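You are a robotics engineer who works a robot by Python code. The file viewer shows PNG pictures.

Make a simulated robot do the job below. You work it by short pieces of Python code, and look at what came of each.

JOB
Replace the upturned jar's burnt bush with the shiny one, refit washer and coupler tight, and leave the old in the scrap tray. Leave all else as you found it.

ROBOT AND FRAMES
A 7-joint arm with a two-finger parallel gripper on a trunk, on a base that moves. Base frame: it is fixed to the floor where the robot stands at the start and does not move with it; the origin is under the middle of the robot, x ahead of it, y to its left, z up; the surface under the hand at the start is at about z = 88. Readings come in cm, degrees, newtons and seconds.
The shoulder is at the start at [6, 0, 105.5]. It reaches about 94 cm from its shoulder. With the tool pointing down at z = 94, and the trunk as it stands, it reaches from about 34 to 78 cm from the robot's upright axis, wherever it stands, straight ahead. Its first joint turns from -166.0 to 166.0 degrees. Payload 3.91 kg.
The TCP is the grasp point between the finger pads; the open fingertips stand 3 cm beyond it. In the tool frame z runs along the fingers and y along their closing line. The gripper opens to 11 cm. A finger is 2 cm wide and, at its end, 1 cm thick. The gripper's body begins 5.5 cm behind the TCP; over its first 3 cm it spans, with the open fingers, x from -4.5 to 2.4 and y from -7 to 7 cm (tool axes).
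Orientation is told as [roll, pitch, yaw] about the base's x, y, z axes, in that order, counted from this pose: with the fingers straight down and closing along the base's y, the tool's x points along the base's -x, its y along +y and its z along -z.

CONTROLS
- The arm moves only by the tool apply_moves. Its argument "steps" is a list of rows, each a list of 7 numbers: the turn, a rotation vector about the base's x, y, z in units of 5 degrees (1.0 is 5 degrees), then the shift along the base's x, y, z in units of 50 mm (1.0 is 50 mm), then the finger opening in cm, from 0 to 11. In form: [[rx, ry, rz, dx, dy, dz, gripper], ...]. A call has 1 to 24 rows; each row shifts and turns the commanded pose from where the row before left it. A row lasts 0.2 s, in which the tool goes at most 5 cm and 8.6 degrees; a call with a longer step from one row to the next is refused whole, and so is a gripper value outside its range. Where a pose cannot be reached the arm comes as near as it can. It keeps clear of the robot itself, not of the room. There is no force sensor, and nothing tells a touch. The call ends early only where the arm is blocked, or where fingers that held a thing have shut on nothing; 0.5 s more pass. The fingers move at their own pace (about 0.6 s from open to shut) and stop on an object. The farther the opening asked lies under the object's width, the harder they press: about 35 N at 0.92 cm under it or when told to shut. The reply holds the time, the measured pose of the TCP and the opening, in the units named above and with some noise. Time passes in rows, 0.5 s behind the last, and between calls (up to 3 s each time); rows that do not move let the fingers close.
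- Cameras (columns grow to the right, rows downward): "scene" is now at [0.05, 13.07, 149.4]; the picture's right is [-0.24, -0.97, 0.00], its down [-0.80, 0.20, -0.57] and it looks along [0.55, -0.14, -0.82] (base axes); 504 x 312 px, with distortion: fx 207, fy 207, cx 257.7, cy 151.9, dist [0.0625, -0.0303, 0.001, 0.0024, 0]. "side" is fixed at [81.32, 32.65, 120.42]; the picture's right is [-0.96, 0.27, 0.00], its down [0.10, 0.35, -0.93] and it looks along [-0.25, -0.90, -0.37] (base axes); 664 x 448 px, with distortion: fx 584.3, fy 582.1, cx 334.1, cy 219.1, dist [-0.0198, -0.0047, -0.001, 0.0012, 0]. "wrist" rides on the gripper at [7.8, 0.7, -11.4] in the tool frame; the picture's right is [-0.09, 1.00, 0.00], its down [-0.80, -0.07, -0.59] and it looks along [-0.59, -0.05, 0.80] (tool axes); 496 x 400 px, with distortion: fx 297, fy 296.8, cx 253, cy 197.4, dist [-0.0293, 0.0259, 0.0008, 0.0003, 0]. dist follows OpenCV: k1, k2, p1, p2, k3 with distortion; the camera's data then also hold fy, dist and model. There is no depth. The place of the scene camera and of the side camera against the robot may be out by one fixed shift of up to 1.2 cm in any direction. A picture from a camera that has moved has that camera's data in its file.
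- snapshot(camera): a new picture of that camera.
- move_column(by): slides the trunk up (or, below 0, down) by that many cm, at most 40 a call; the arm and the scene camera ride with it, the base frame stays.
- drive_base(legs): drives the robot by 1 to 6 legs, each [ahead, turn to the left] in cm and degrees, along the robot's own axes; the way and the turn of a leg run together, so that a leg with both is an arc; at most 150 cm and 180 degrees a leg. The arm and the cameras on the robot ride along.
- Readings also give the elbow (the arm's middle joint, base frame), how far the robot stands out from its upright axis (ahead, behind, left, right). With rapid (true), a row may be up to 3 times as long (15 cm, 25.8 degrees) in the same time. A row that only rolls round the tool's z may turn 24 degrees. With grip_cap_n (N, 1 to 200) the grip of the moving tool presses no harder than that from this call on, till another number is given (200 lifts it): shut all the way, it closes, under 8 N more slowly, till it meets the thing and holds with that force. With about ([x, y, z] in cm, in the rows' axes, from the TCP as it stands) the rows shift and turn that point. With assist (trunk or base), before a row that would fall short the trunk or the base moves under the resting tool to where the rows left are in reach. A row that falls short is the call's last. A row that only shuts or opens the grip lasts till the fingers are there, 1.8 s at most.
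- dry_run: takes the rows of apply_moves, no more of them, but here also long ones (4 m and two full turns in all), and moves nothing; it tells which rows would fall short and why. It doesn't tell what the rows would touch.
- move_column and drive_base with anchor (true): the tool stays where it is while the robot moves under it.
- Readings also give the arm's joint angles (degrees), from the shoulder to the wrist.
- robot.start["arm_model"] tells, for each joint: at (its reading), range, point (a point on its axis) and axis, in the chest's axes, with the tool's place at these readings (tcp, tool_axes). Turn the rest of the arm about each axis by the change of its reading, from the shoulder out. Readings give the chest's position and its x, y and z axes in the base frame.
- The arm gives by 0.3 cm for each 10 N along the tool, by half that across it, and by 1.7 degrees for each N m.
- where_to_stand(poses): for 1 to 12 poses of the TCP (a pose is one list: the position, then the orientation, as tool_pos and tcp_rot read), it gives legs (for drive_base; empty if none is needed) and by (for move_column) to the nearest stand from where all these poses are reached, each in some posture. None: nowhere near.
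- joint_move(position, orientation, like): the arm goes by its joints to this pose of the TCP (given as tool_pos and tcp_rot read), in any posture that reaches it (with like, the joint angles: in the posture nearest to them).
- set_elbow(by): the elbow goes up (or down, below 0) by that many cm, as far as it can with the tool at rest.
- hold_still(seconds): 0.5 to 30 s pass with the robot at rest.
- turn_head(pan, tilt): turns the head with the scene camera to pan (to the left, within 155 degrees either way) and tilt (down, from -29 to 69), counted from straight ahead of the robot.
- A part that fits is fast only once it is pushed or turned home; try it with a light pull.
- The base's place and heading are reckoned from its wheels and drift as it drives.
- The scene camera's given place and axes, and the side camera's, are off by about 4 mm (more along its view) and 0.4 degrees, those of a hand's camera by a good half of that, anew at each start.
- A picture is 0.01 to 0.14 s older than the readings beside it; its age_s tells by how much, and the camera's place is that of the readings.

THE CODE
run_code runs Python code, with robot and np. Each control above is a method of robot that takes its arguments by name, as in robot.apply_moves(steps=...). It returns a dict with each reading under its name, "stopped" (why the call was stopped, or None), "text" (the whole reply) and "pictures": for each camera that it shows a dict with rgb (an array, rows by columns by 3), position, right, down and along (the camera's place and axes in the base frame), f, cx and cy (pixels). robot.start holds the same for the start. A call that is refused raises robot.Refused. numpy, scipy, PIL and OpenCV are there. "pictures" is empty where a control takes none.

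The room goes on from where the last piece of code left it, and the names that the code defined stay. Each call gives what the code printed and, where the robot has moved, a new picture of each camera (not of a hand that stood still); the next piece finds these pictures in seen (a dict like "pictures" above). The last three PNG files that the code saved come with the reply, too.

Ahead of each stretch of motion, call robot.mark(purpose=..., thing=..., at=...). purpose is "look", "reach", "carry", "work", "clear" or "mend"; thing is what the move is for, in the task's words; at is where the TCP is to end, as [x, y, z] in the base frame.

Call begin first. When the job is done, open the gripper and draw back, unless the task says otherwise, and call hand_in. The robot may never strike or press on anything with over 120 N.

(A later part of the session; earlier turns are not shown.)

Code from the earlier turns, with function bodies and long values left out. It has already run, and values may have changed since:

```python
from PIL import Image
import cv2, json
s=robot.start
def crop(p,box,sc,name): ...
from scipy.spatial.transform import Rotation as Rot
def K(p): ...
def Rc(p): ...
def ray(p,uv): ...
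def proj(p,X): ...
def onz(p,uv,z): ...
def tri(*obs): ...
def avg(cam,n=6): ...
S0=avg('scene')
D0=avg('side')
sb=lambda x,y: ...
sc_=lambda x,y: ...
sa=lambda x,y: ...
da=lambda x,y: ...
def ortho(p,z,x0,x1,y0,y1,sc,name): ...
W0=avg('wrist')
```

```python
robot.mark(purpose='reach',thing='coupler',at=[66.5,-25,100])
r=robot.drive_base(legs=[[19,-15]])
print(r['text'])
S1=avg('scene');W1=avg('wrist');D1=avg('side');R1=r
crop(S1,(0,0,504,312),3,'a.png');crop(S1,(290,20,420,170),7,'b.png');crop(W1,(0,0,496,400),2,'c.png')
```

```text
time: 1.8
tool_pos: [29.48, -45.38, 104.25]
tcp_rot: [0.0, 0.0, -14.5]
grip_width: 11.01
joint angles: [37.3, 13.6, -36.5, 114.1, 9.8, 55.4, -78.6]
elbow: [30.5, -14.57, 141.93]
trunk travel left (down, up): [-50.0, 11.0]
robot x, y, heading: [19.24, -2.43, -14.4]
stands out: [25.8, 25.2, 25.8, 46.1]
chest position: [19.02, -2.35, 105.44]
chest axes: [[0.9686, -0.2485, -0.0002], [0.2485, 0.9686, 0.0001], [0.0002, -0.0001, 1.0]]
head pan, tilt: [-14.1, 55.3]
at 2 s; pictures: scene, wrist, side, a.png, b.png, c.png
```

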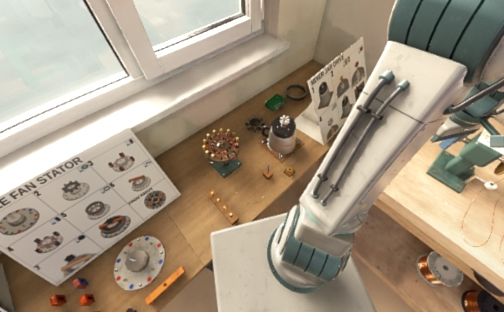

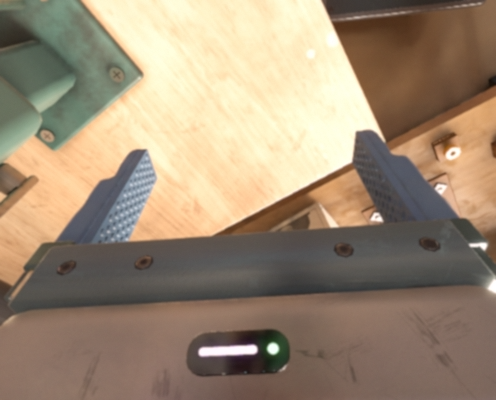

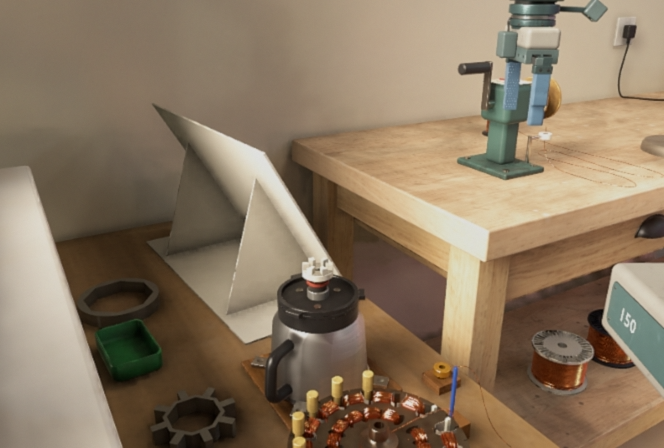

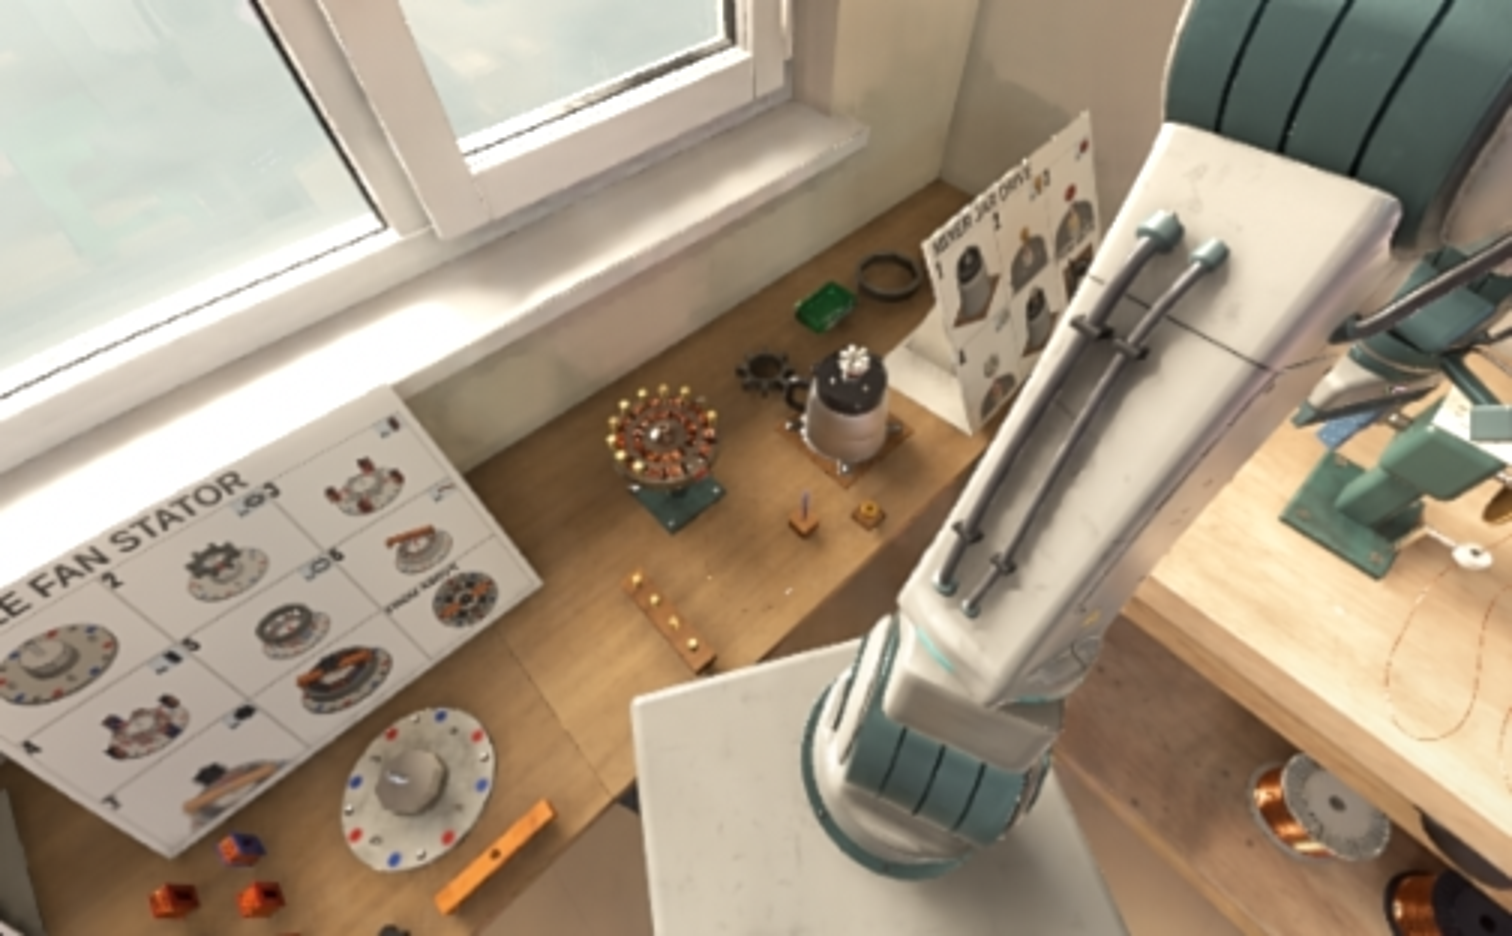

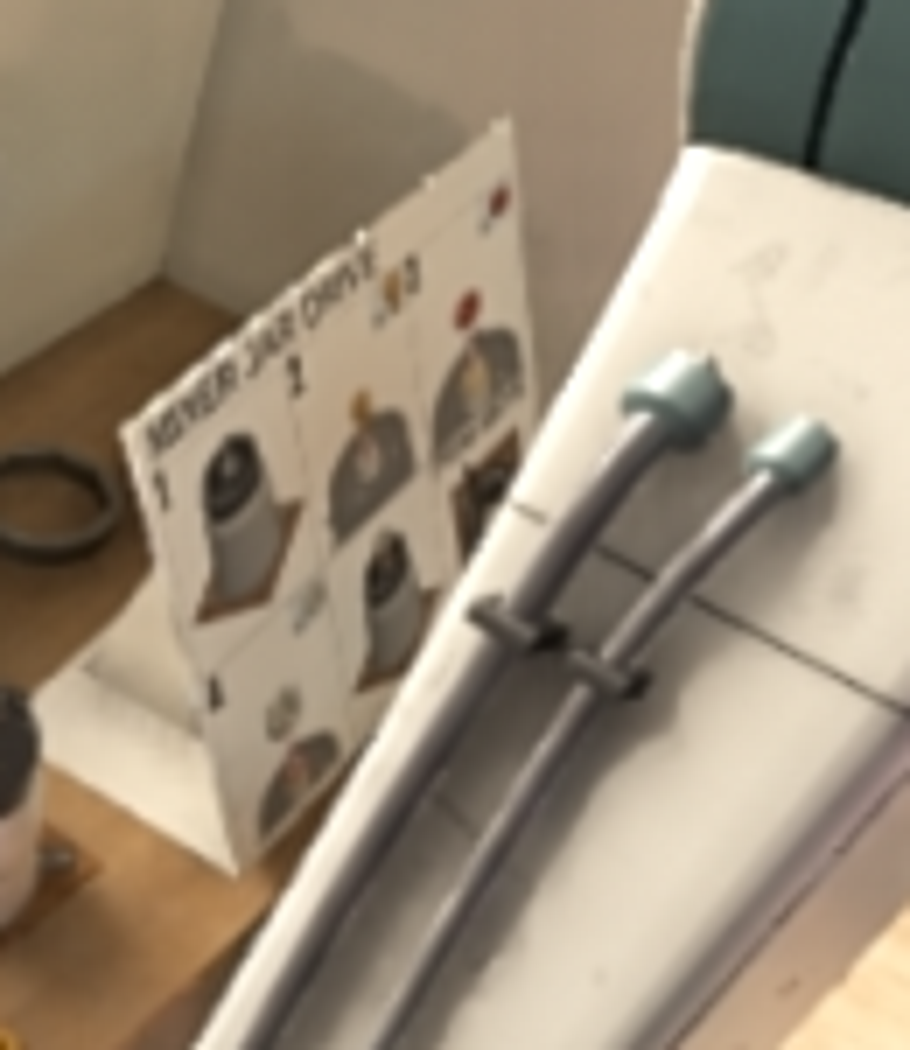

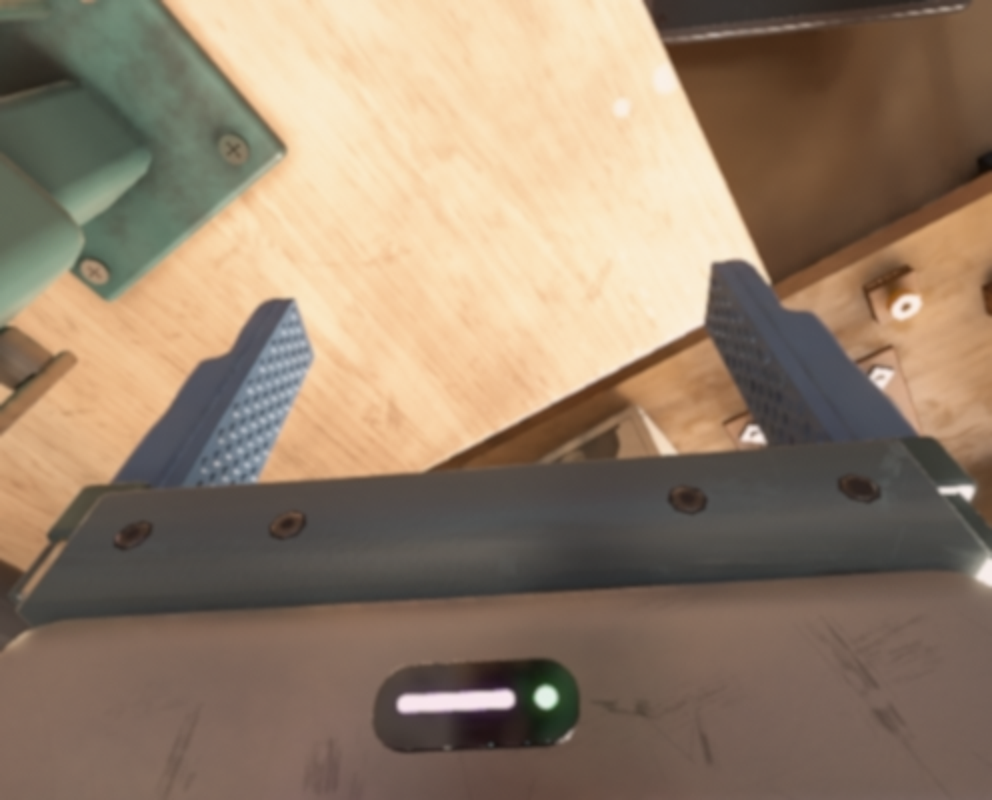

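```python
from scipy.spatial.transform import Slerp
from scipy.interpolate import PchipInterpolator
R0=np.diag([-1.,1,-1])
def RR(yaw,pitch=0,roll=0): return Rot.from_euler('xyz',[roll,pitch,yaw],degrees=True)
class C: pass
cmd=C(); cmd.p=np.array(r['tool_pos'],float); cmd.e=np.array([-14.45,0.]); cmd.g=11.
def plan(wps,v=4.0,w=8.0,nmin=2,ease=True,start=None):
    # wps: [x,y,z,yaw,pitch,grip]; smooth path through the way points
    st=np.r_[cmd.p,cmd.e,cmd.g] if start is None else np.array(start,float)
    A=np.vstack([st]+[np.array(q,float) for q in wps])
    cost=lambda D:np.maximum(np.maximum(np.linalg.norm(D[:,:3],axis=1)/v,np.linalg.norm(D[:,3:5],axis=1)/w),1e-6)
    t=np.r_[0,np.cumsum(cost(np.diff(A,axis=0)))]
    f=PchipInterpolator(t,A); tt=np.linspace(0,t[-1],600); B=f(tt)
    L=np.r_[0,np.cumsum(cost(np.diff(B,axis=0)))]
    n=nmin
    while True:
        wt=np.ones(n)
        if ease and n>=3: wt[0]=.5; wt[-1]=.4
        if ease and n>=6: wt[-2]=.75
        if L[-1]*wt.max()/wt.sum()<=1.0: break
        n+=1
    Q=np.vstack([st,f(np.interp(np.cumsum(wt)/wt.sum()*L[-1],L,tt))]); Q[-1]=A[-1]
    rows=[]
    for a,b in zip(Q[:-1],Q[1:]):
        rv=(RR(b[3],b[4])*RR(a[3],a[4]).inv()).as_rotvec(degrees=True)
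        rows.append([float(x) for x in np.r_[rv/5,(b[:3]-a[:3])/5,np.clip(b[5],0,11)]])
    return rows,Q
def show(r): print({k:r.get(k) for k in ('stopped','time','tool_pos','tcp_rot','grip_width','joint angles','elbow','chest position')},'cmd',cmd.p,cmd.e,cmd.g)
def go(wps,cap=None,grip=None,**k):
    global last
    rows,Q=plan(wps,**k)
    if grip is not None:
        for q in rows:q[6]=float(grip)
        Q[1:,5]=grip
    for i in range(0,len(rows),24):
        kw={} if cap is None else {'grip_cap_n':cap}
        last=robot.apply_moves(steps=rows[i:i+24],**kw)
        q=Q[min(i+24,len(rows))]; cmd.p=q[:3].copy();cmd.e=q[3:5].copy();cmd.g=float(q[5])
        show(last)
        if last['stopped']: print(last['text']); raise RuntimeError('stopped')
    return last
def grip(g,cap=None):
    global last
    kw={} if cap is None else {'grip_cap_n':cap}
    last=robot.apply_moves(steps=[[0,0,0,0,0,0,float(g)]],**kw); cmd.g=g; show(last); return last
print(np.array([robot.snapshot(camera='wrist')['pictures']['wrist']['position'] for i in range(5)]))
print(robot.snapshot(camera='wrist').keys())
print('coupler',tri((S1,sa(853,358)),(D0,sc_(487,185))))
print('new bush',tri((S1,sa(870,509)),(D0,sc_(1110,683))),tri((W1,da(905,306)),(D0,sc_(1110,683))),tri((W1,da(905,306)),(S1,sa(870,509))))
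rows,Q=plan([[54,-30,104,-80,0,7],[66.5,-25,99,-150,0,6],[66.5,-25,93,-194,0,6]],v=8,w=16)
print(robot.dry_run(steps=rows)['text'])
rows,Q=plan([[66.5,-25,99,-14,0,6],[80,-28,99,-14,0,6],[89,-35.5,90,-14,-10,6],[89,-35.5,80,-14,-15,6]],v=8,w=16)
print(robot.dry_run(steps=rows)['text'])
```

```text
[[ 22.14 -42.62 115.87]
 [ 22.14 -42.62 115.87]
 [ 22.14 -42.62 115.87]
 [ 22.14 -42.62 115.87]
 [ 22.14 -42.62 115.87]]
dict_keys(['stopped', 'text', 'taken', 'pictures'])
coupler (array([ 66.94, -25.33,  90.91]), [0.12, 0.12])
new bush (array([ 52.73, -20.57,  77.8 ]), [0.14, 0.14]) (array([ 51.82, -21.82,  76.71]), [0.35, 0.35]) (array([ 52.96, -21.1 ,  75.64]), [0.56, 0.56])
every row is in reach
every row is in reach
at 2 s; pictures: scene, wrist, side
```

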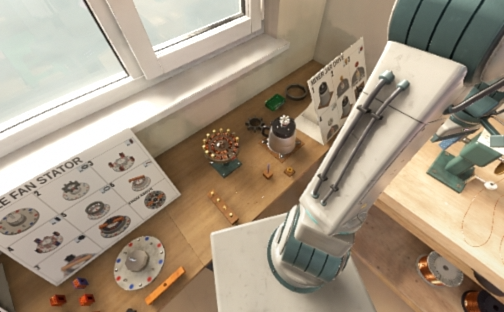

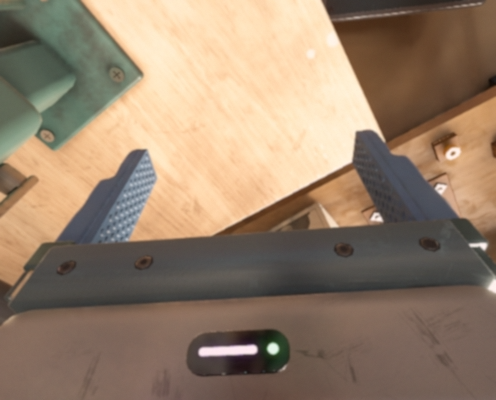

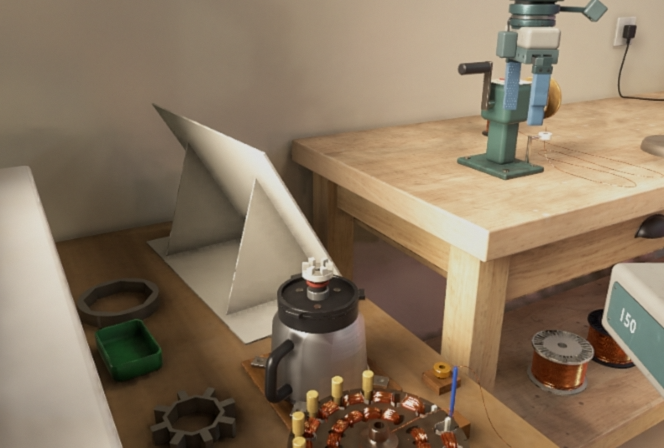

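```python
LOG=[]
def look(tag,n=5):
    global W,D
    W=avg('wrist',n);D=avg('side',n)
    LOG.append(dict(tag=tag,W=W,D=D,r={k:v for k,v in last.items() if k!='pictures'},p=cmd.p.copy(),e=cmd.e.copy()))
    print(len(LOG)-1,tag,'cam',W['position'])
last=R1;look('after drive')
robot.mark(purpose='reach',thing='coupler',at=[66.3,-26,92])
go([[58,-29,105,-65,0,6]],v=4.5,w=8.4)
look('way in')
crop(W,(0,0,496,260),3,'a.png');crop(D,(200,0,600,448),2.5,'b.png')
```

```text
0 after drive cam [ 22.14 -42.62 115.87]
{'stopped': None, 'time': 4.0, 'tool_pos': [57.97, -28.97, 105.23], 'tcp_rot': [-0.1, 0.2, -65.0], 'grip_width': 6.02, 'joint angles': [0.3, 11.6, -25.4, 113.5, 6.0, 56.3, 21.9], 'elbow': [35.07, -8.26, 142.19], 'chest position': [19.0, -2.32, 105.44]} cmd [ 58. -29. 105.] [-65.   0.] 6.0
1 way in cam [ 55.42 -21.63 116.54]
at 4 s; pictures: scene, wrist, side, a.png, b.png
```

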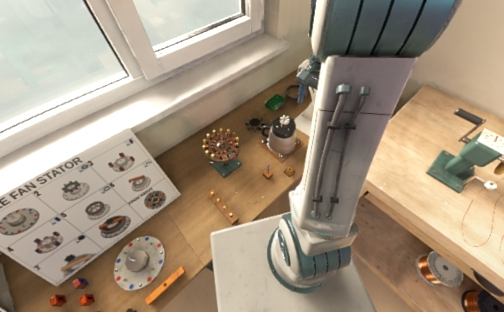

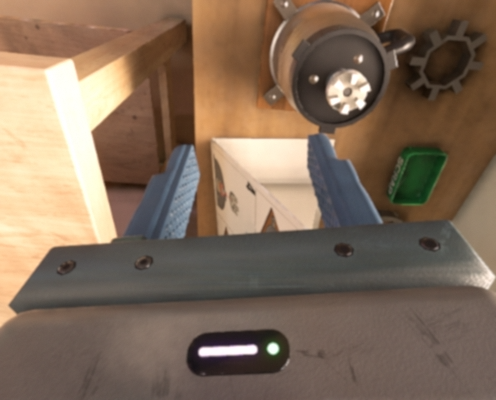

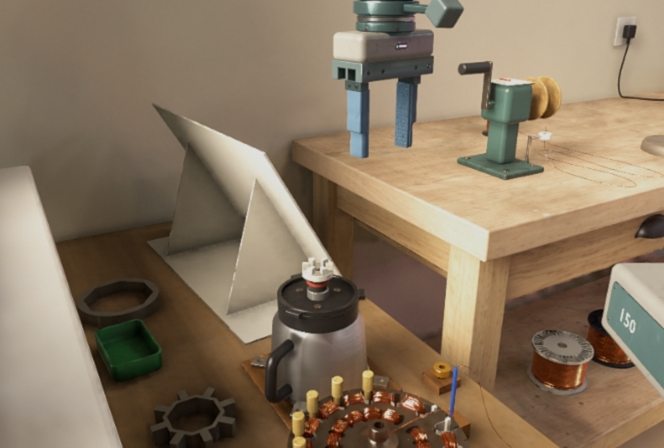

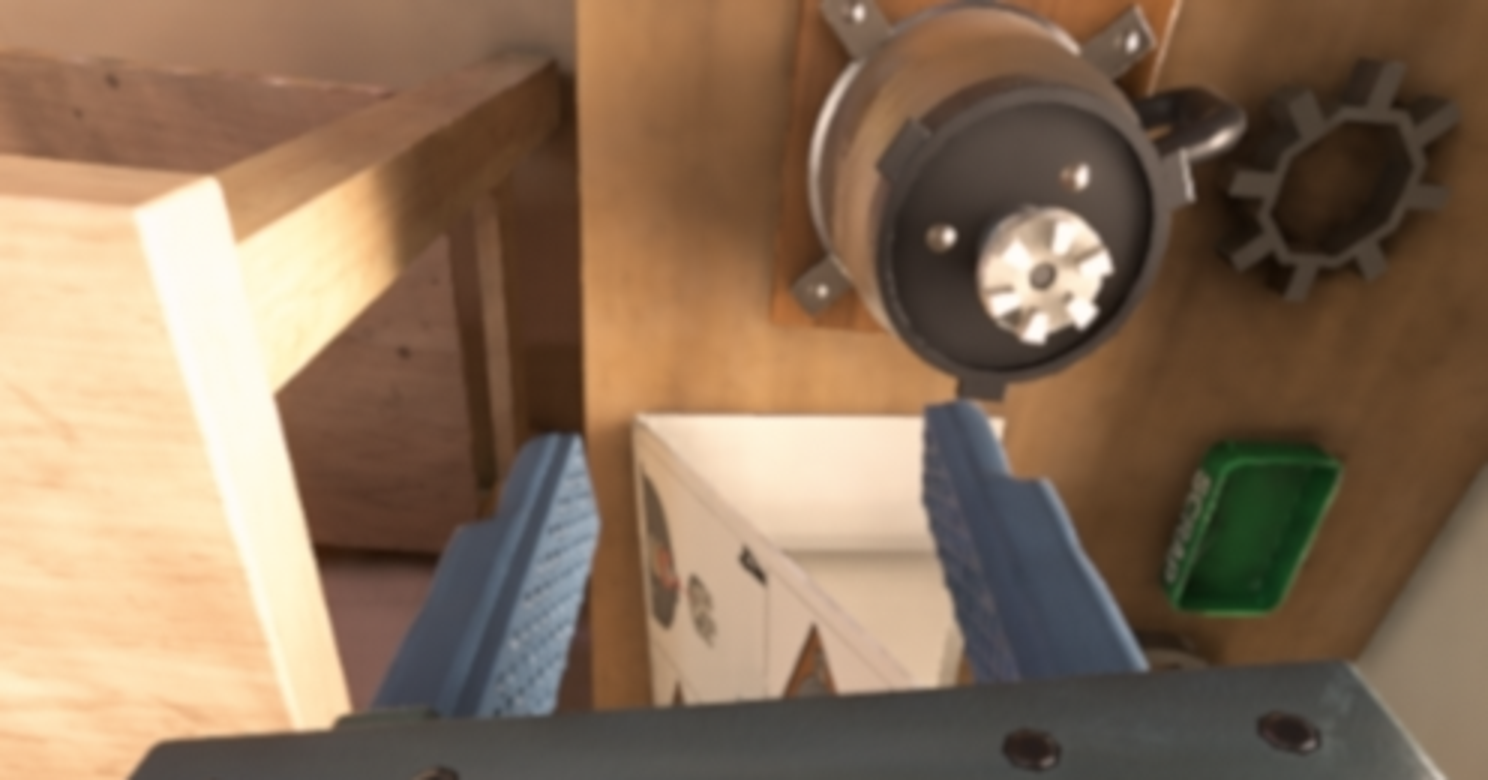

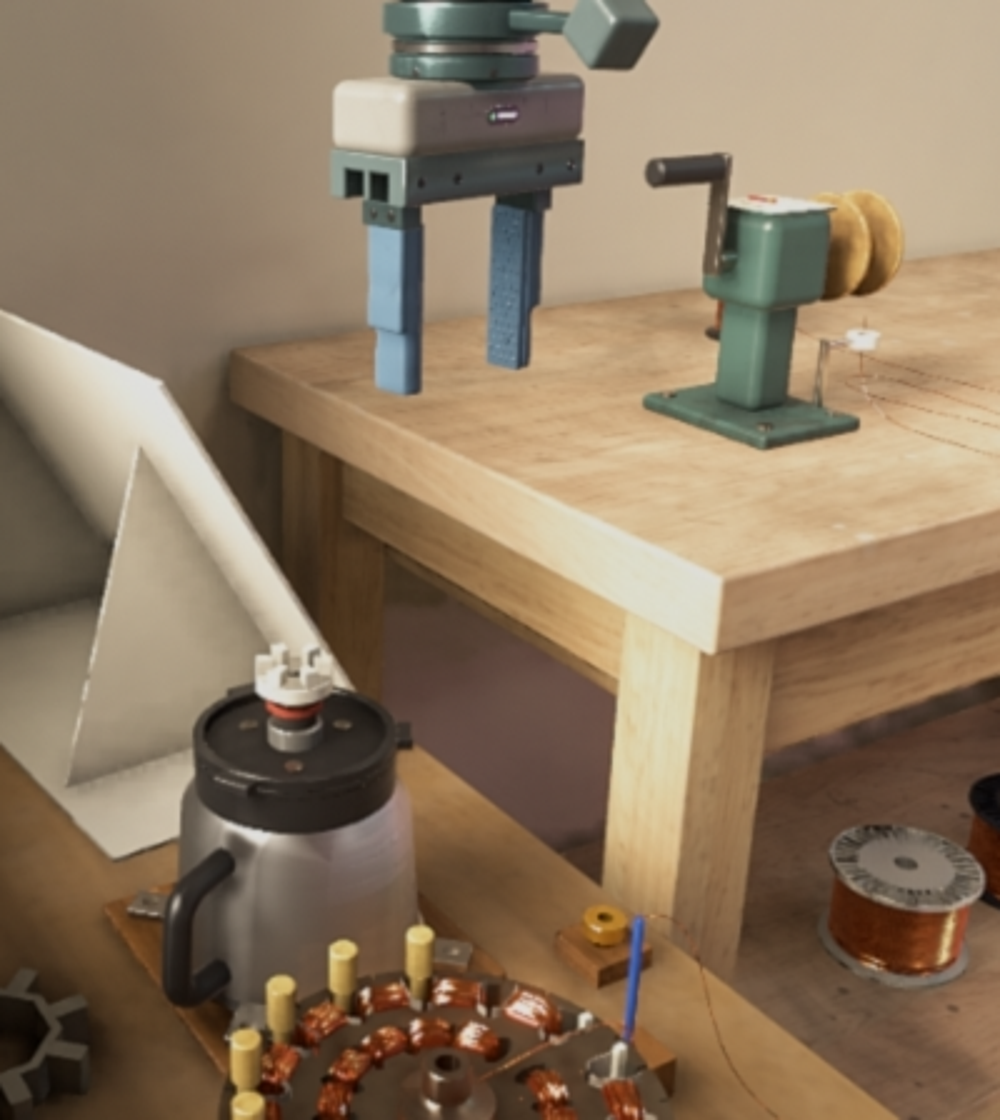

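```python
for z in (89,89.5,90,90.5): print(onz(W,sa(1044,275),z))
print(tri((W,sa(1044,275)),(D,(280+525/14-.5,245+345/14-.5))))
# camera in tool
Tc_R=(Rc(W0)@np.array(s['arm_model']['tool_axes']).T)  # rows: cam axes in tool frame
Tc_p=np.array(s['arm_model']['tool_axes'])@(W0['position']-(np.array(s['arm_model']['tcp'])+[0,0,105.5]))
print(Tc_R,Tc_p)
def toolpose(w):
    Rt=Rc(w).T@Tc_R; return w['position']-Rt@Tc_p,Rt
def eul(Rt): return Rot.from_matrix(Rt@R0).as_euler('xyz',degrees=True)
for w in (W0,LOG[0]['W'],W):
    p_,Rt=toolpose(w);print(p_,eul(Rt))
def fpts(g):
    return np.array([[x,sy*(g/2+t),z] for sy in (-1,1) for t in (0,1) for x in (-1,1) for z in (3,0)])
def overlay(p,pts,box,sc,name,edges=None,curves=()):
    im=np.array(Image.fromarray(p['rgb']).crop(box).resize((int((box[2]-box[0])*sc),int((box[3]-box[1])*sc)),Image.BICUBIC))
    f=lambda X:((proj(p,X)+.5-np.array(box[:2]))*sc-.5)
    if pts is not None:
        for u,v in f(pts): cv2.circle(im,(int(round(u)),int(round(v))),2,(255,0,0),-1)
    for c in curves: cv2.polylines(im,[np.round(f(c)*16).astype(np.int32)],False,(0,255,0),1,cv2.LINE_AA,4)
    if name: Image.fromarray(im).save(name)
    return im
p_,Rt=toolpose(W)
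overlay(W,p_+fpts(6)@Rt.T,(140,115,380,245),6,'a.png')
overlay(D,p_+fpts(6)@Rt.T,(335,70,430,170),10,'b.png')
crop(W,(280,15,405,140),8,'c.png')
```

```text
[ 66.19 -26.29  89.  ]
[ 65.99 -26.21  89.5 ]
[ 65.8  -26.12  90.  ]
[ 65.6  -26.04  90.5 ]
(array([ 66.31, -26.37,  89.87]), [0.47, 0.47])
[[-0.09  1.   -0.  ]
 [-0.8  -0.07 -0.6 ]
 [-0.59 -0.05  0.8 ]] [  7.83   1.   -11.41]
[ 20.85 -39.13 104.45] [-0.01 -0.01  0.  ]
[ 29.48 -45.54 104.46] [ -0.05  -0.02 -14.37]
[ 57.76 -29.09 105.08] [ -0.2    0.41 -64.93]
at 4 s; pictures: a.png, b.png, c.png
```

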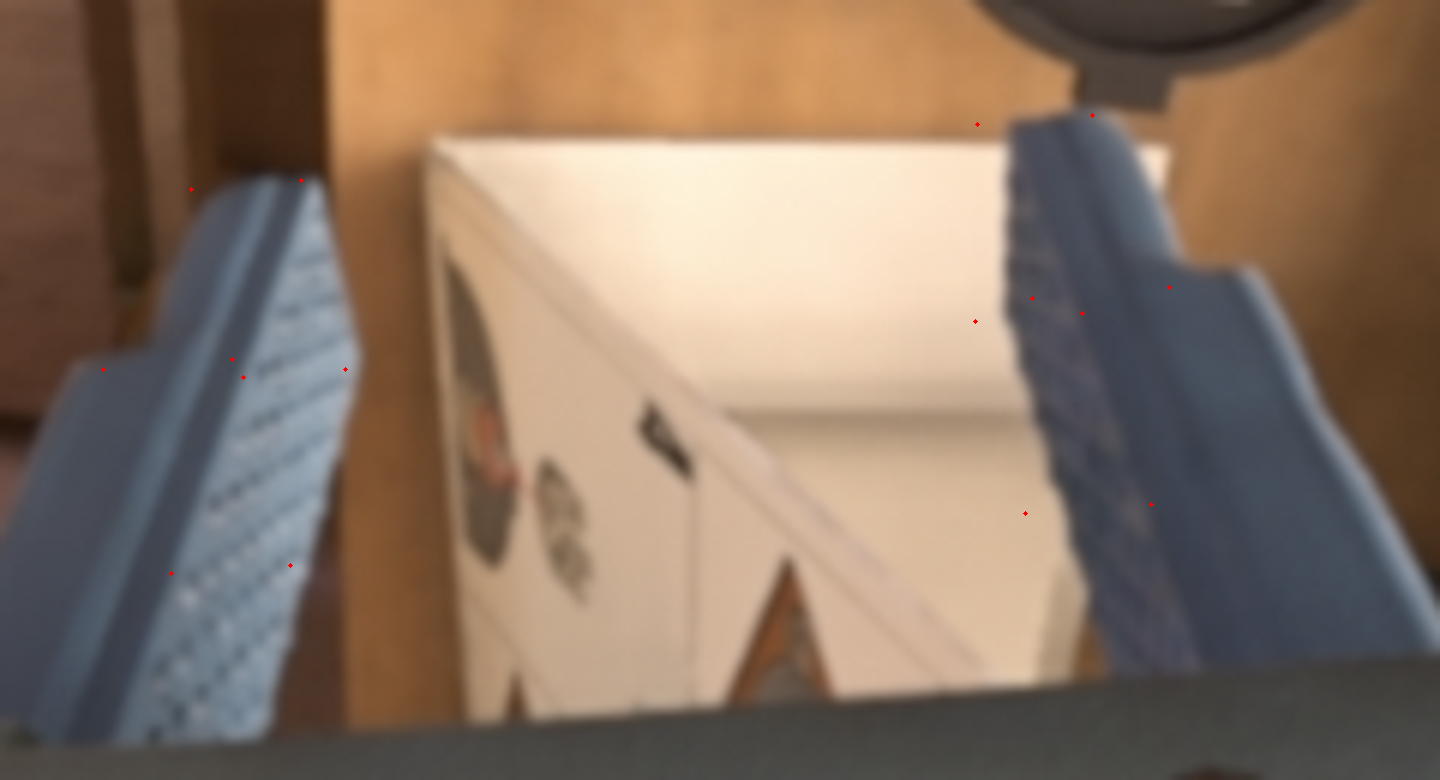

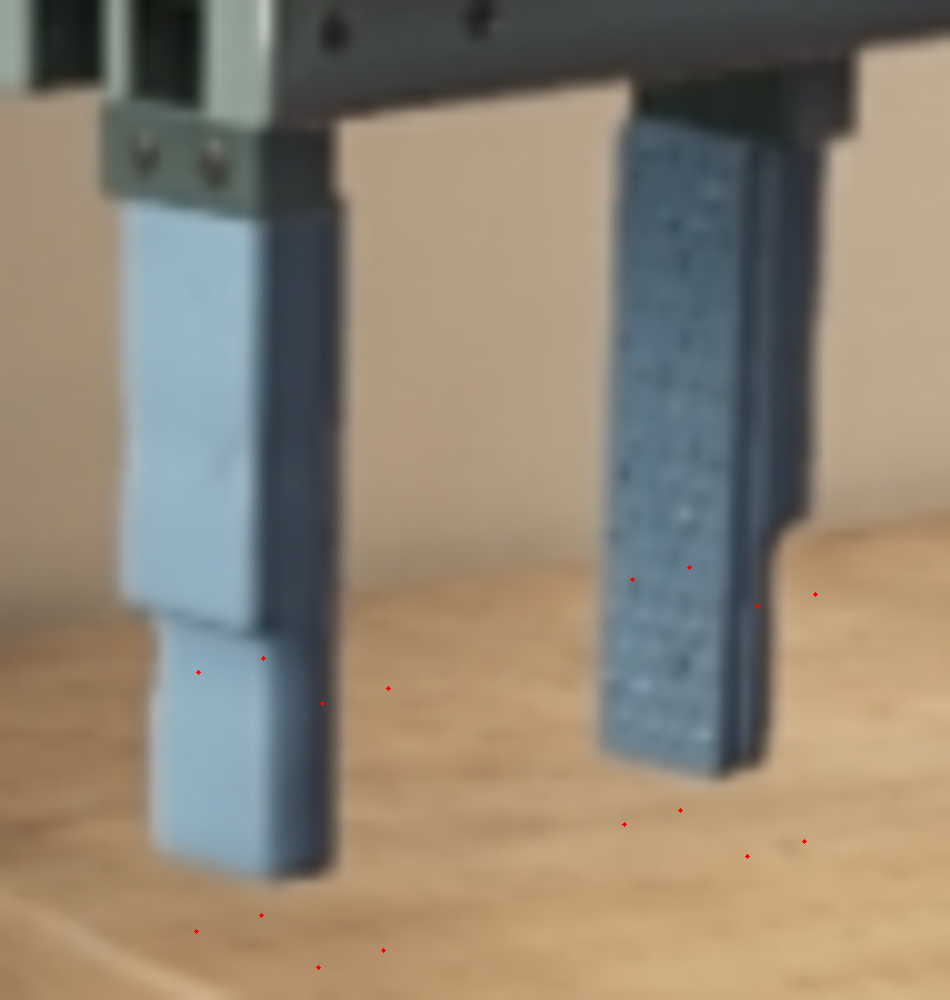

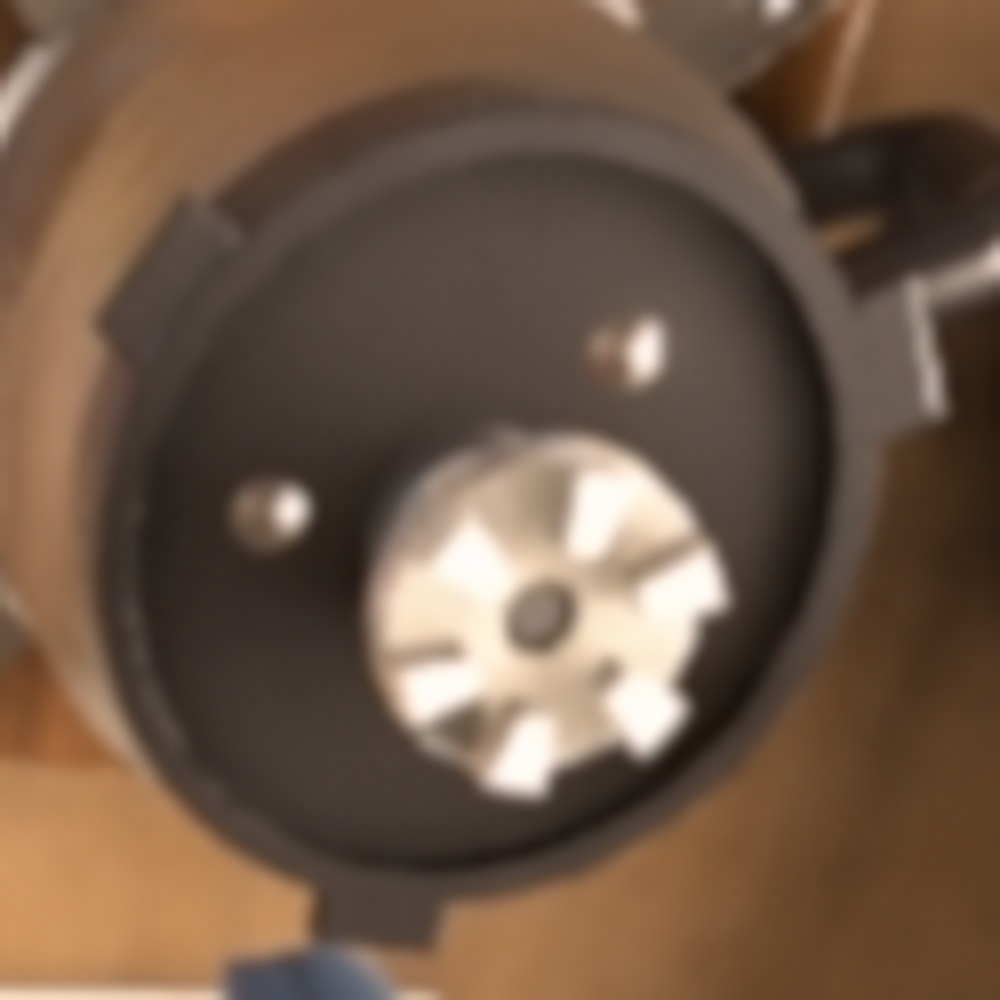

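```python
look('way in settled')
p_,Rt=toolpose(W);print(p_,eul(Rt))
cc=lambda x,y:(280+x/8-.5,15+y/8-.5)
Wp=LOG[1]['W']
T=np.array([onz(Wp,cc(*q),90.3) for q in [(470,560),(600,510),(690,590),(648,715),(522,765),(440,695)]])
c=T.mean(0);print(c,np.degrees(np.arctan2(*(T-c)[:,1::-1].T)),np.linalg.norm(T-c,axis=1))
AM=s['arm_model']
def fk(q,chest,axes):
    Rm=np.eye(3);t=np.zeros(3);pts=[]
    for a0,a,pt,ax in zip(AM['at'],q,AM['point'],AM['axis']):
        pt=np.array(pt);pts.append(Rm@pt+t)
        Rj=Rot.from_rotvec(np.array(ax)/np.linalg.norm(ax)*np.radians(a-a0)).as_matrix()
        t=t+Rm@(pt-Rj@pt);Rm=Rm@Rj
    A=np.array(axes).T
    return np.array(chest)+A@(Rm@np.array(AM['tcp'])+t),A@Rm@np.array(AM['tool_axes']).T,np.array(chest)+np.array(pts)@A.T
for rr in (R1,last):
    p_,Rt,_=fk(rr['joint angles'],rr['chest position'],rr['chest axes']);print(p_,eul(Rt),rr['chest position'],rr['chest axes'])
```

```text
2 way in settled cam [ 55.42 -21.63 116.54]
[ 57.76 -29.09 105.08] [ -0.2    0.41 -64.93]
[ 66.01 -26.27  90.3 ] [ 163.07  103.8    43.36  -15.88  -77.49 -134.09] [1.43 1.39 1.41 1.39 1.4  1.37]
[ 29.45 -45.4  104.3 ] [  0.11   0.03 -14.43] [19.02, -2.35, 105.44] [[0.9686, -0.2485, -0.0002], [0.2485, 0.9686, 0.0001], [0.0002, -0.0001, 1.0]]
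[ 58.04 -29.09 105.11] [ -0.04   0.15 -64.93] [19.0, -2.32, 105.44] [[0.9684, -0.2492, 0.0], [0.2492, 0.9684, -0.0002], [0.0, 0.0002, 1.0]]
at 4 s; pictures: none, as the robot has not moved
```

```python
print(last['text'])
print(last['pictures'].keys(), R1['pictures'].keys())
for w in (last['pictures'].get('wrist'),seen.get('wrist'),R1['pictures'].get('wrist')):
    if w is not None:
        p_,Rt=toolpose(w);print(p_,eul(Rt),w['position'])
for q in (S0,S1,seen['scene']): print(q['position'],list(q['along']),list(q['right']))
```

```text
time: 4.0
tool_pos: [57.97, -28.97, 105.23]
tcp_rot: [-0.1, 0.2, -65.0]
grip_width: 6.02
joint angles: [0.3, 11.6, -25.4, 113.5, 6.0, 56.3, 21.9]
elbow: [35.07, -8.26, 142.19]
joints allow a turn about the tool's z of: [210.0, -200.0]
trunk travel left (down, up): [-50.0, 11.0]
robot x, y, heading: [19.24, -2.43, -14.4]
stands out: [50.3, 25.2, 25.8, 25.8]
chest position: [19.0, -2.32, 105.44]
chest axes: [[0.9684, -0.2492, 0.0], [0.2492, 0.9684, -0.0002], [0.0, 0.0002, 1.0]]
head pan, tilt: [-14.1, 55.3]
dict_keys([]) dict_keys([])
[ 57.76 -29.09 105.08] [ -0.2    0.41 -64.93] [ 55.42 -21.63 116.54]
[  0.05  13.07 149.4 ] [np.float64(0.5526999999999999), np.float64(-0.13850000000000004), np.float64(-0.8218)] [np.float64(-0.2431), np.float64(-0.9699999999999999), np.float64(0.0)]
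[ 22.34  10.32 149.4 ] [np.float64(0.5008), np.float64(-0.2713999999999999), np.float64(-0.8219)] [np.float64(-0.4765), np.float64(-0.8792), np.float64(0.0)]
[ 22.32  10.35 149.4 ] [np.float64(0.5008), np.float64(-0.2721), np.float64(-0.8217)] [np.float64(-0.4772), np.float64(-0.8788), np.float64(0.0001)]
at 4 s; pictures: none, as the robot has not moved
```

```python
go([[66.1,-26.2,96.5,-136,0,5]],v=3,w=8.4)
look('above coupler')
p_,Rt=toolpose(W);print(p_,eul(Rt))
p2,Rt2,_=fk(last['joint angles'],last['chest position'],last['chest axes']);print(p2,eul(Rt2))
overlay(W,p_+fpts(5)@Rt.T,(140,10,380,245),5,'a.png')
overlay(D,p_+fpts(5)@Rt.T,(265,190,375,330),8,'b.png')
```

```text
{'stopped': None, 'time': 6.4, 'tool_pos': [65.98, -26.42, 96.59], 'tcp_rot': [0.0, 0.0, -136.4], 'grip_width': 5.12, 'joint angles': [-12.2, 27.8, -33.3, 109.4, 19.9, 48.7, 90.5], 'elbow': [45.22, -6.73, 137.79], 'chest position': [19.01, -2.32, 105.44]} cmd [ 66.1 -26.2  96.5] [-136.    0.] 5.0
3 above coupler cam [ 72.2  -21.33 107.98]
[ 65.85 -26.02  96.57] [  -0.04    0.02 -136.23]
[ 66.03 -26.32  96.61] [  -0.1    -0.06 -136.37]
at 6 s; pictures: scene, wrist, side, a.png, b.png
```

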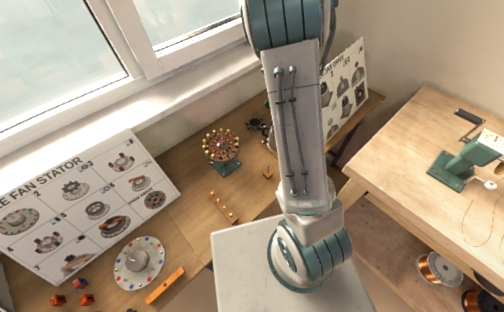

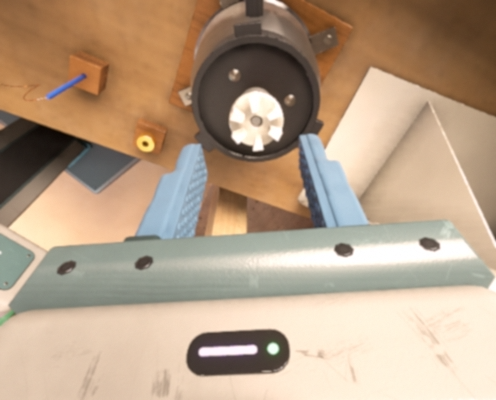

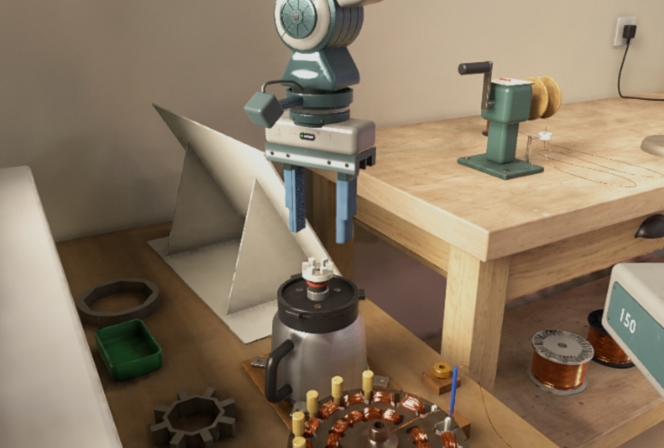

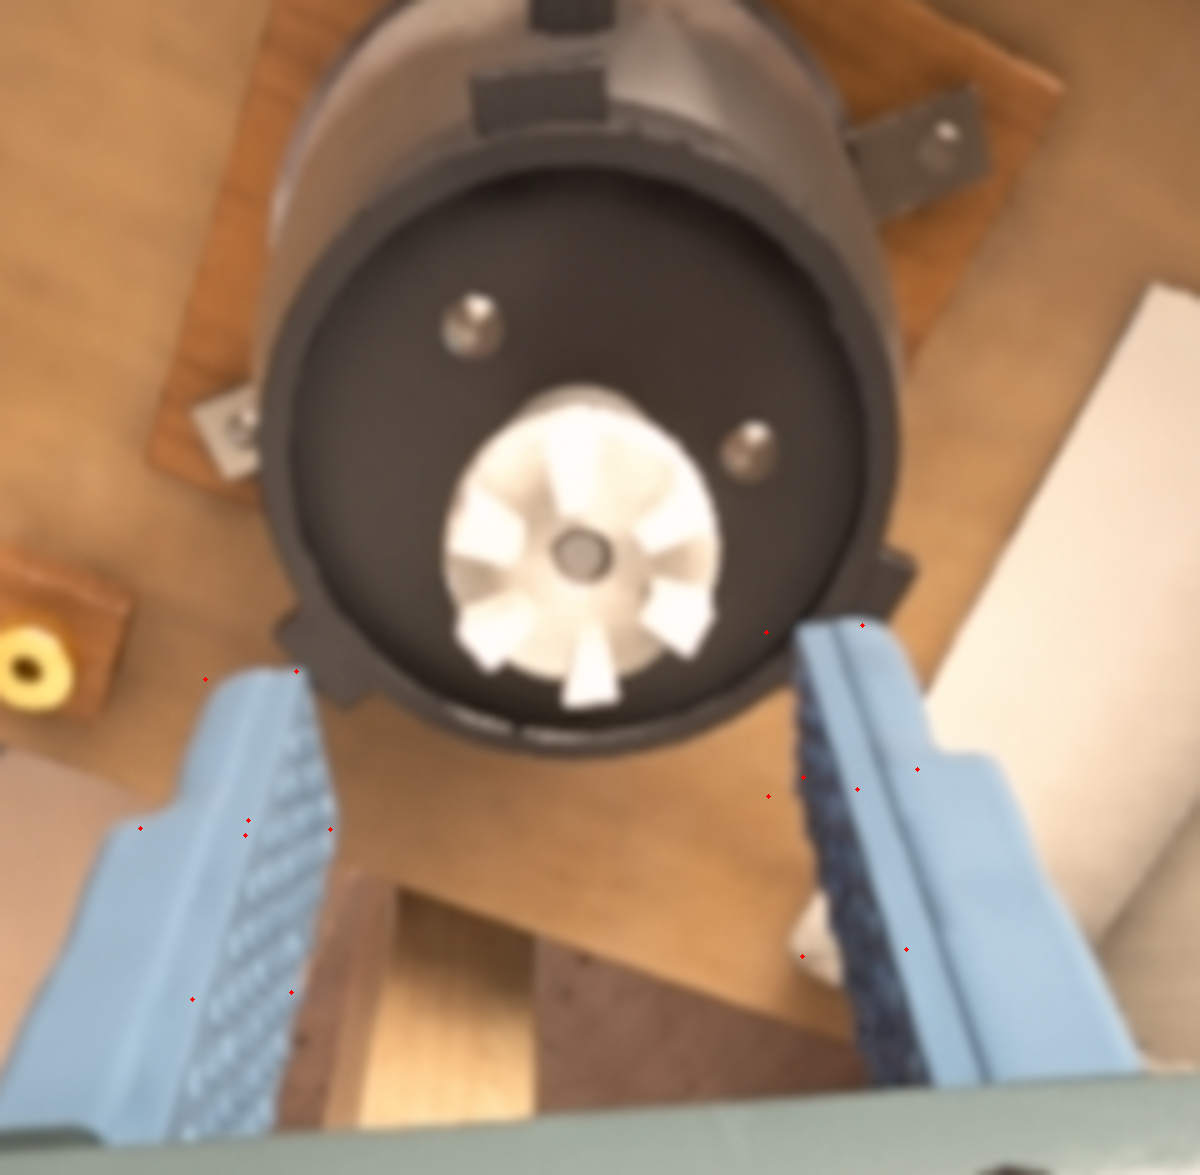

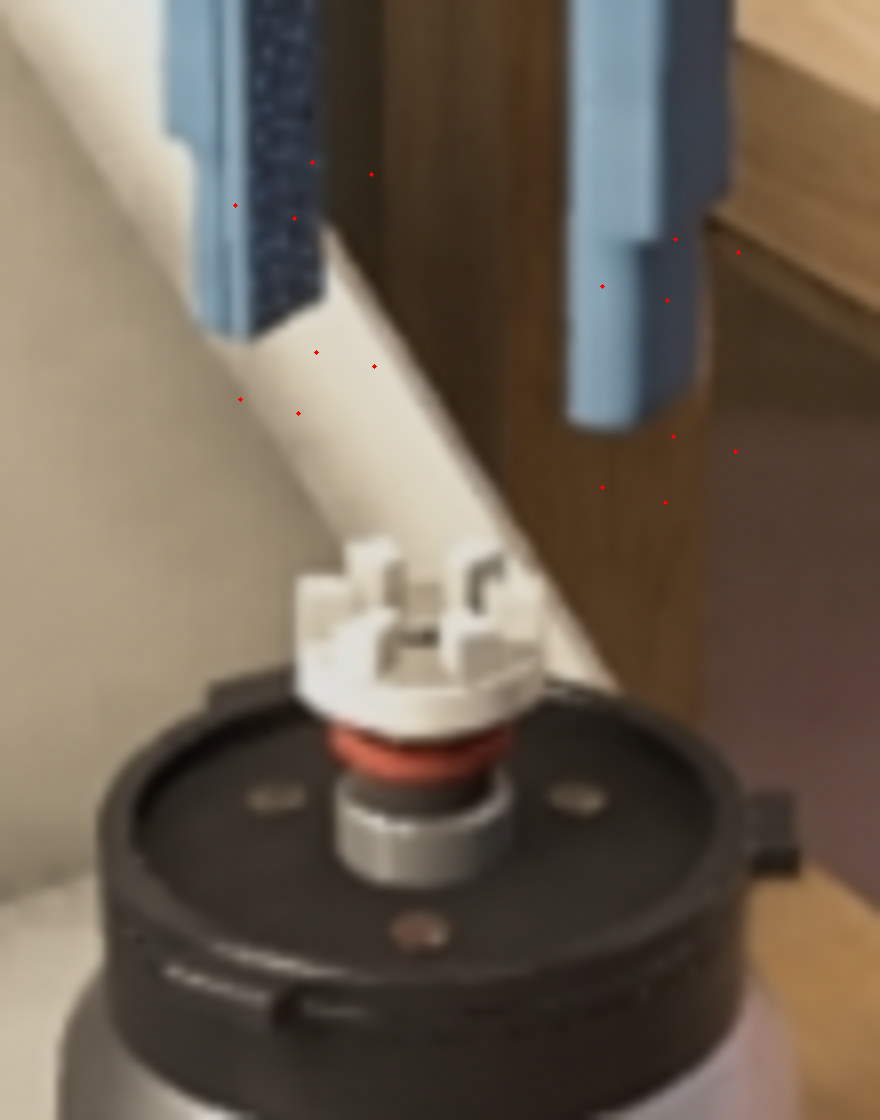

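```python
from scipy.optimize import least_squares
def px(box,sc): return lambda x,y:(box[0]+(x+.5)/sc-.5,box[1]+(y+.5)/sc-.5)
w3=px((140,10),5);d3=px((265,190),8);w1=px((280,15),8);w1f=px((140,115),6);d1=px((335,70),10);w0=px((0,0),2.5)
PT={'shaft':[66,-26.2,89.5],'A':[66.7,-23.6,86.5],'B':[67.8,-28,86.5],'C':[63.5,-27,86.5],'bc1':[74,-31,75],'bc2':[61,-34,75],'cb':[74,-37,74],'cf':[57,-42,74],'nb':[52,-21.5,76.7]}
OW=[(3,'shaft',w3(582,555)),(3,'A',w3(473,327)),(3,'B',w3(749,452)),(3,'bc1',w3(1064,88)),(3,'bc2',w3(147,462)),(3,'cb',w3(1155,283)),(3,'cf',w3(788,945)),(3,'nb',w3(27,668)),
 (1,'shaft',w1(540,616)),(1,'C',w1(271,515)),(1,'A',w1(628,351)),(1,'bc2',sa(772,325)),(1,'cf',w1f(430,137)),(1,'cb',w1f(1172,147)),(0,'nb',da(905,306)),(0,'cf',da(636,405)),(0,'bc2',da(725,425))]
OD=[('A',d3(420,932)),('B',d3(276,798)),('C',d3(578,799)),('nb',sc_(1110,683)),('cb',sc_(130,570)),('bc1',sc_(108,663))]
FW=[(11.01,1,-1,w0(368,374)),(11.01,-1,-1,w0(392,440)),(11.01,1,1,w0(890,330)),(11.01,-1,1,w0(883,402)),
 (6.02,1,-1,w1f(318,177)),(6.02,-1,-1,w1f(362,355)),(6.02,1,1,w1f(1010,127)),(6.02,-1,1,w1f(1006,305)),
 (5.12,1,-1,w3(306,668)),(5.12,-1,-1,w3(340,820)),(5.12,1,1,w3(797,627)),(5.12,-1,1,w3(797,785))]
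FD=[(1,-1,-1,d1(600,752)),(1,1,-1,d1(722,778)),(3,1,1,d3(252,340)),(3,-1,1,d3(326,296)),(3,1,-1,d3(566,418))]
def basepose(i,src='fk'):
    if src=='cam': return toolpose(LOG[i]['W'])
    rr=LOG[i]['r'];return fk(rr['joint angles'],rr['chest position'],rr['chest axes'])[:2]
def mkcam(p,pos,R): 
    q=dict(p);q['position']=pos;q['right'],q['down'],q['along']=R;return q
def rv(x): return Rot.from_rotvec(x,degrees=True).as_matrix()
def BA(src='fk',sp=.08,sr=.15):
    views=sorted({o[0] for o in OW}|{o[0] for o in FD});names=list(PT)
    bp={i:basepose(i,src) for i in views}
    def unpack(x):
        wc=mkcam(W0,np.array([7.8,.7,-11.4])+x[:3],Tc_R@rv(x[3:6]))
        dc=mkcam(D0,D0['position']+x[6:9],Rc(D0)@rv(x[9:12]))
        fp=x[12:14];k=14;po={}
        for i in views: po[i]=(bp[i][0]+x[k:k+3],rv(x[k+3:k+6])@bp[i][1]);k+=6
        return wc,dc,fp,po,dict(zip(names,x[k:].reshape(-1,3)))
    def res(x):
        wc,dc,fp,po,X=unpack(x);o=[]
        F=lambda g,a,b:np.array([a*(1+fp[0]),b*(g/2+fp[1]),3])
        for i,n,uv in OW:o+=list((proj(wc,po[i][1].T@(X[n]-po[i][0]))[0]-uv)/.5)
        for n,uv in OD:o+=list((proj(dc,X[n])[0]-uv)/.5)
        for g,a,b,uv in FW:o+=list((proj(wc,F(g,a,b))[0]-uv)/np.array([.6,.6 if a>0 else 1.5]))
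        for i,a,b,uv in FD:o+=list((proj(dc,po[i][0]+po[i][1]@F(LOG[i]['r']['grip_width'],a,b))[0]-uv)/.5)
        o+=list(x[:3]/.25)+list(x[3:6]/.3)+list(x[6:9]/.8)+list(x[9:12]/.4)+list(x[12:14]/.1)
        o+=list(x[14:14+6*len(views)]/np.tile([sp]*3+[sr]*3,len(views)))
        return np.array(o)
    x0=np.r_[np.zeros(14+6*len(views)),np.ravel([PT[n] for n in names])]
    so=least_squares(res,x0);x=so.x
    print(src,'cost',round(so.cost,1),'wrist',x[:6],'side',x[6:12],'finger',x[12:14])
    wc,dc,fp,po,X=unpack(x)
    for j,i in enumerate(views):print(i,po[i][0],x[14+6*j:20+6*j])
    print({n:list(v.round(2)) and v.round(2).tolist() for n,v in X.items()})
    return wc,dc,fp,po,X,so
o=BA('cam');wc,dc,fp,po,X,so=BA('fk');print(so.fun.round(1))
print((X['A']+X['B']+X['C'])/3)
```

```text
cam cost 13715.4 wrist [-0.82 -1.09 -0.13  4.17 -2.64  0.28] side [-1.54  3.46 -0.66  1.23  1.97 -0.9 ] finger [-0.1  0. ]
0 [ 29.69 -45.72 104.08] [ 0.21 -0.17 -0.38 -0.37  0.55  0.71]
1 [ 57.33 -29.29 105.43] [-0.43 -0.2   0.35  2.32  0.17 -2.29]
3 [ 66.09 -25.68  96.6 ] [ 0.23  0.34  0.04 -2.28  0.37  0.7 ]
{'shaft': [66.63, -25.92, 89.29], 'A': [67.53, -23.35, 86.0], 'B': [68.67, -28.22, 85.7], 'C': [64.14, -25.83, 86.01], 'bc1': [76.93, -32.47, 73.9], 'bc2': [60.01, -28.31, 70.2], 'cb': [75.5, -35.7, 74.6], 'cf': [56.74, -41.49, 72.35], 'nb': [52.62, -20.96, 75.44]}
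fk cost 13767.3 wrist [-0.8  -1.02 -0.14  3.97 -2.59  0.1 ] side [-1.14  3.2  -0.56  1.14  1.91 -0.72] finger [-0.1   0.01]
0 [ 29.71 -45.61 103.95] [ 0.26 -0.21 -0.35 -0.42  0.38  0.62]
1 [ 57.54 -29.34 105.46] [-0.5  -0.25  0.35  2.37  0.36 -2.38]
3 [ 66.28 -25.89  96.61] [ 0.25  0.43  0.   -2.3   0.29  0.78]
{'shaft': [66.82, -26.09, 89.34], 'A': [67.72, -23.54, 86.01], 'B': [68.83, -28.44, 85.68], 'C': [64.33, -25.98, 86.03], 'bc1': [77.06, -32.72, 73.83], 'bc2': [60.14, -28.47, 70.35], 'cb': [75.63, -35.96, 74.53], 'cf': [56.82, -41.63, 72.38], 'nb': [52.77, -21.08, 75.46]}
[ -5.5  -2.2 -10.8  -8.2  -0.1   0.1  -3.    1.5 104.2  29.8 -17.3  -8.8 -33.  -13.  -27.3   1.9   0.2   8.1   2.5   2.3  -6.3  14.9  -2.4 -76.
   1.5  24.5   2.7  27.5 -27.3  18.3  -9.2  13.   40.2 -34.1  -1.   -4.4  -0.1   0.    3.9   1.3  -2.7   2.3   0.4  -1.1  -5.   -0.9  -1.1   3.1
  -1.6   3.4  -0.1  -5.6  -0.9  -0.9   1.8   3.    0.3   1.4   0.9  -4.    1.3  -0.9   2.4   2.9   0.9   0.9   1.6  -1.2   1.7  -1.1   0.3  -2.6
  -3.7  -4.2   4.3   4.2   2.4   3.9   0.6   1.3  -3.2  -4.1  -0.5  13.2  -8.6   0.3  -1.4   4.   -0.7   2.8   4.8  -1.8  -1.    0.1   3.3  -2.6
  -4.3  -2.8   2.5   4.1  -6.3  -3.1   4.4  15.8   2.4 -15.9   3.2   5.4   0.  -15.3   1.9   5.2]
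[ 66.96 -25.99  85.91]
at 6 s; pictures: none, as the robot has not moved
```

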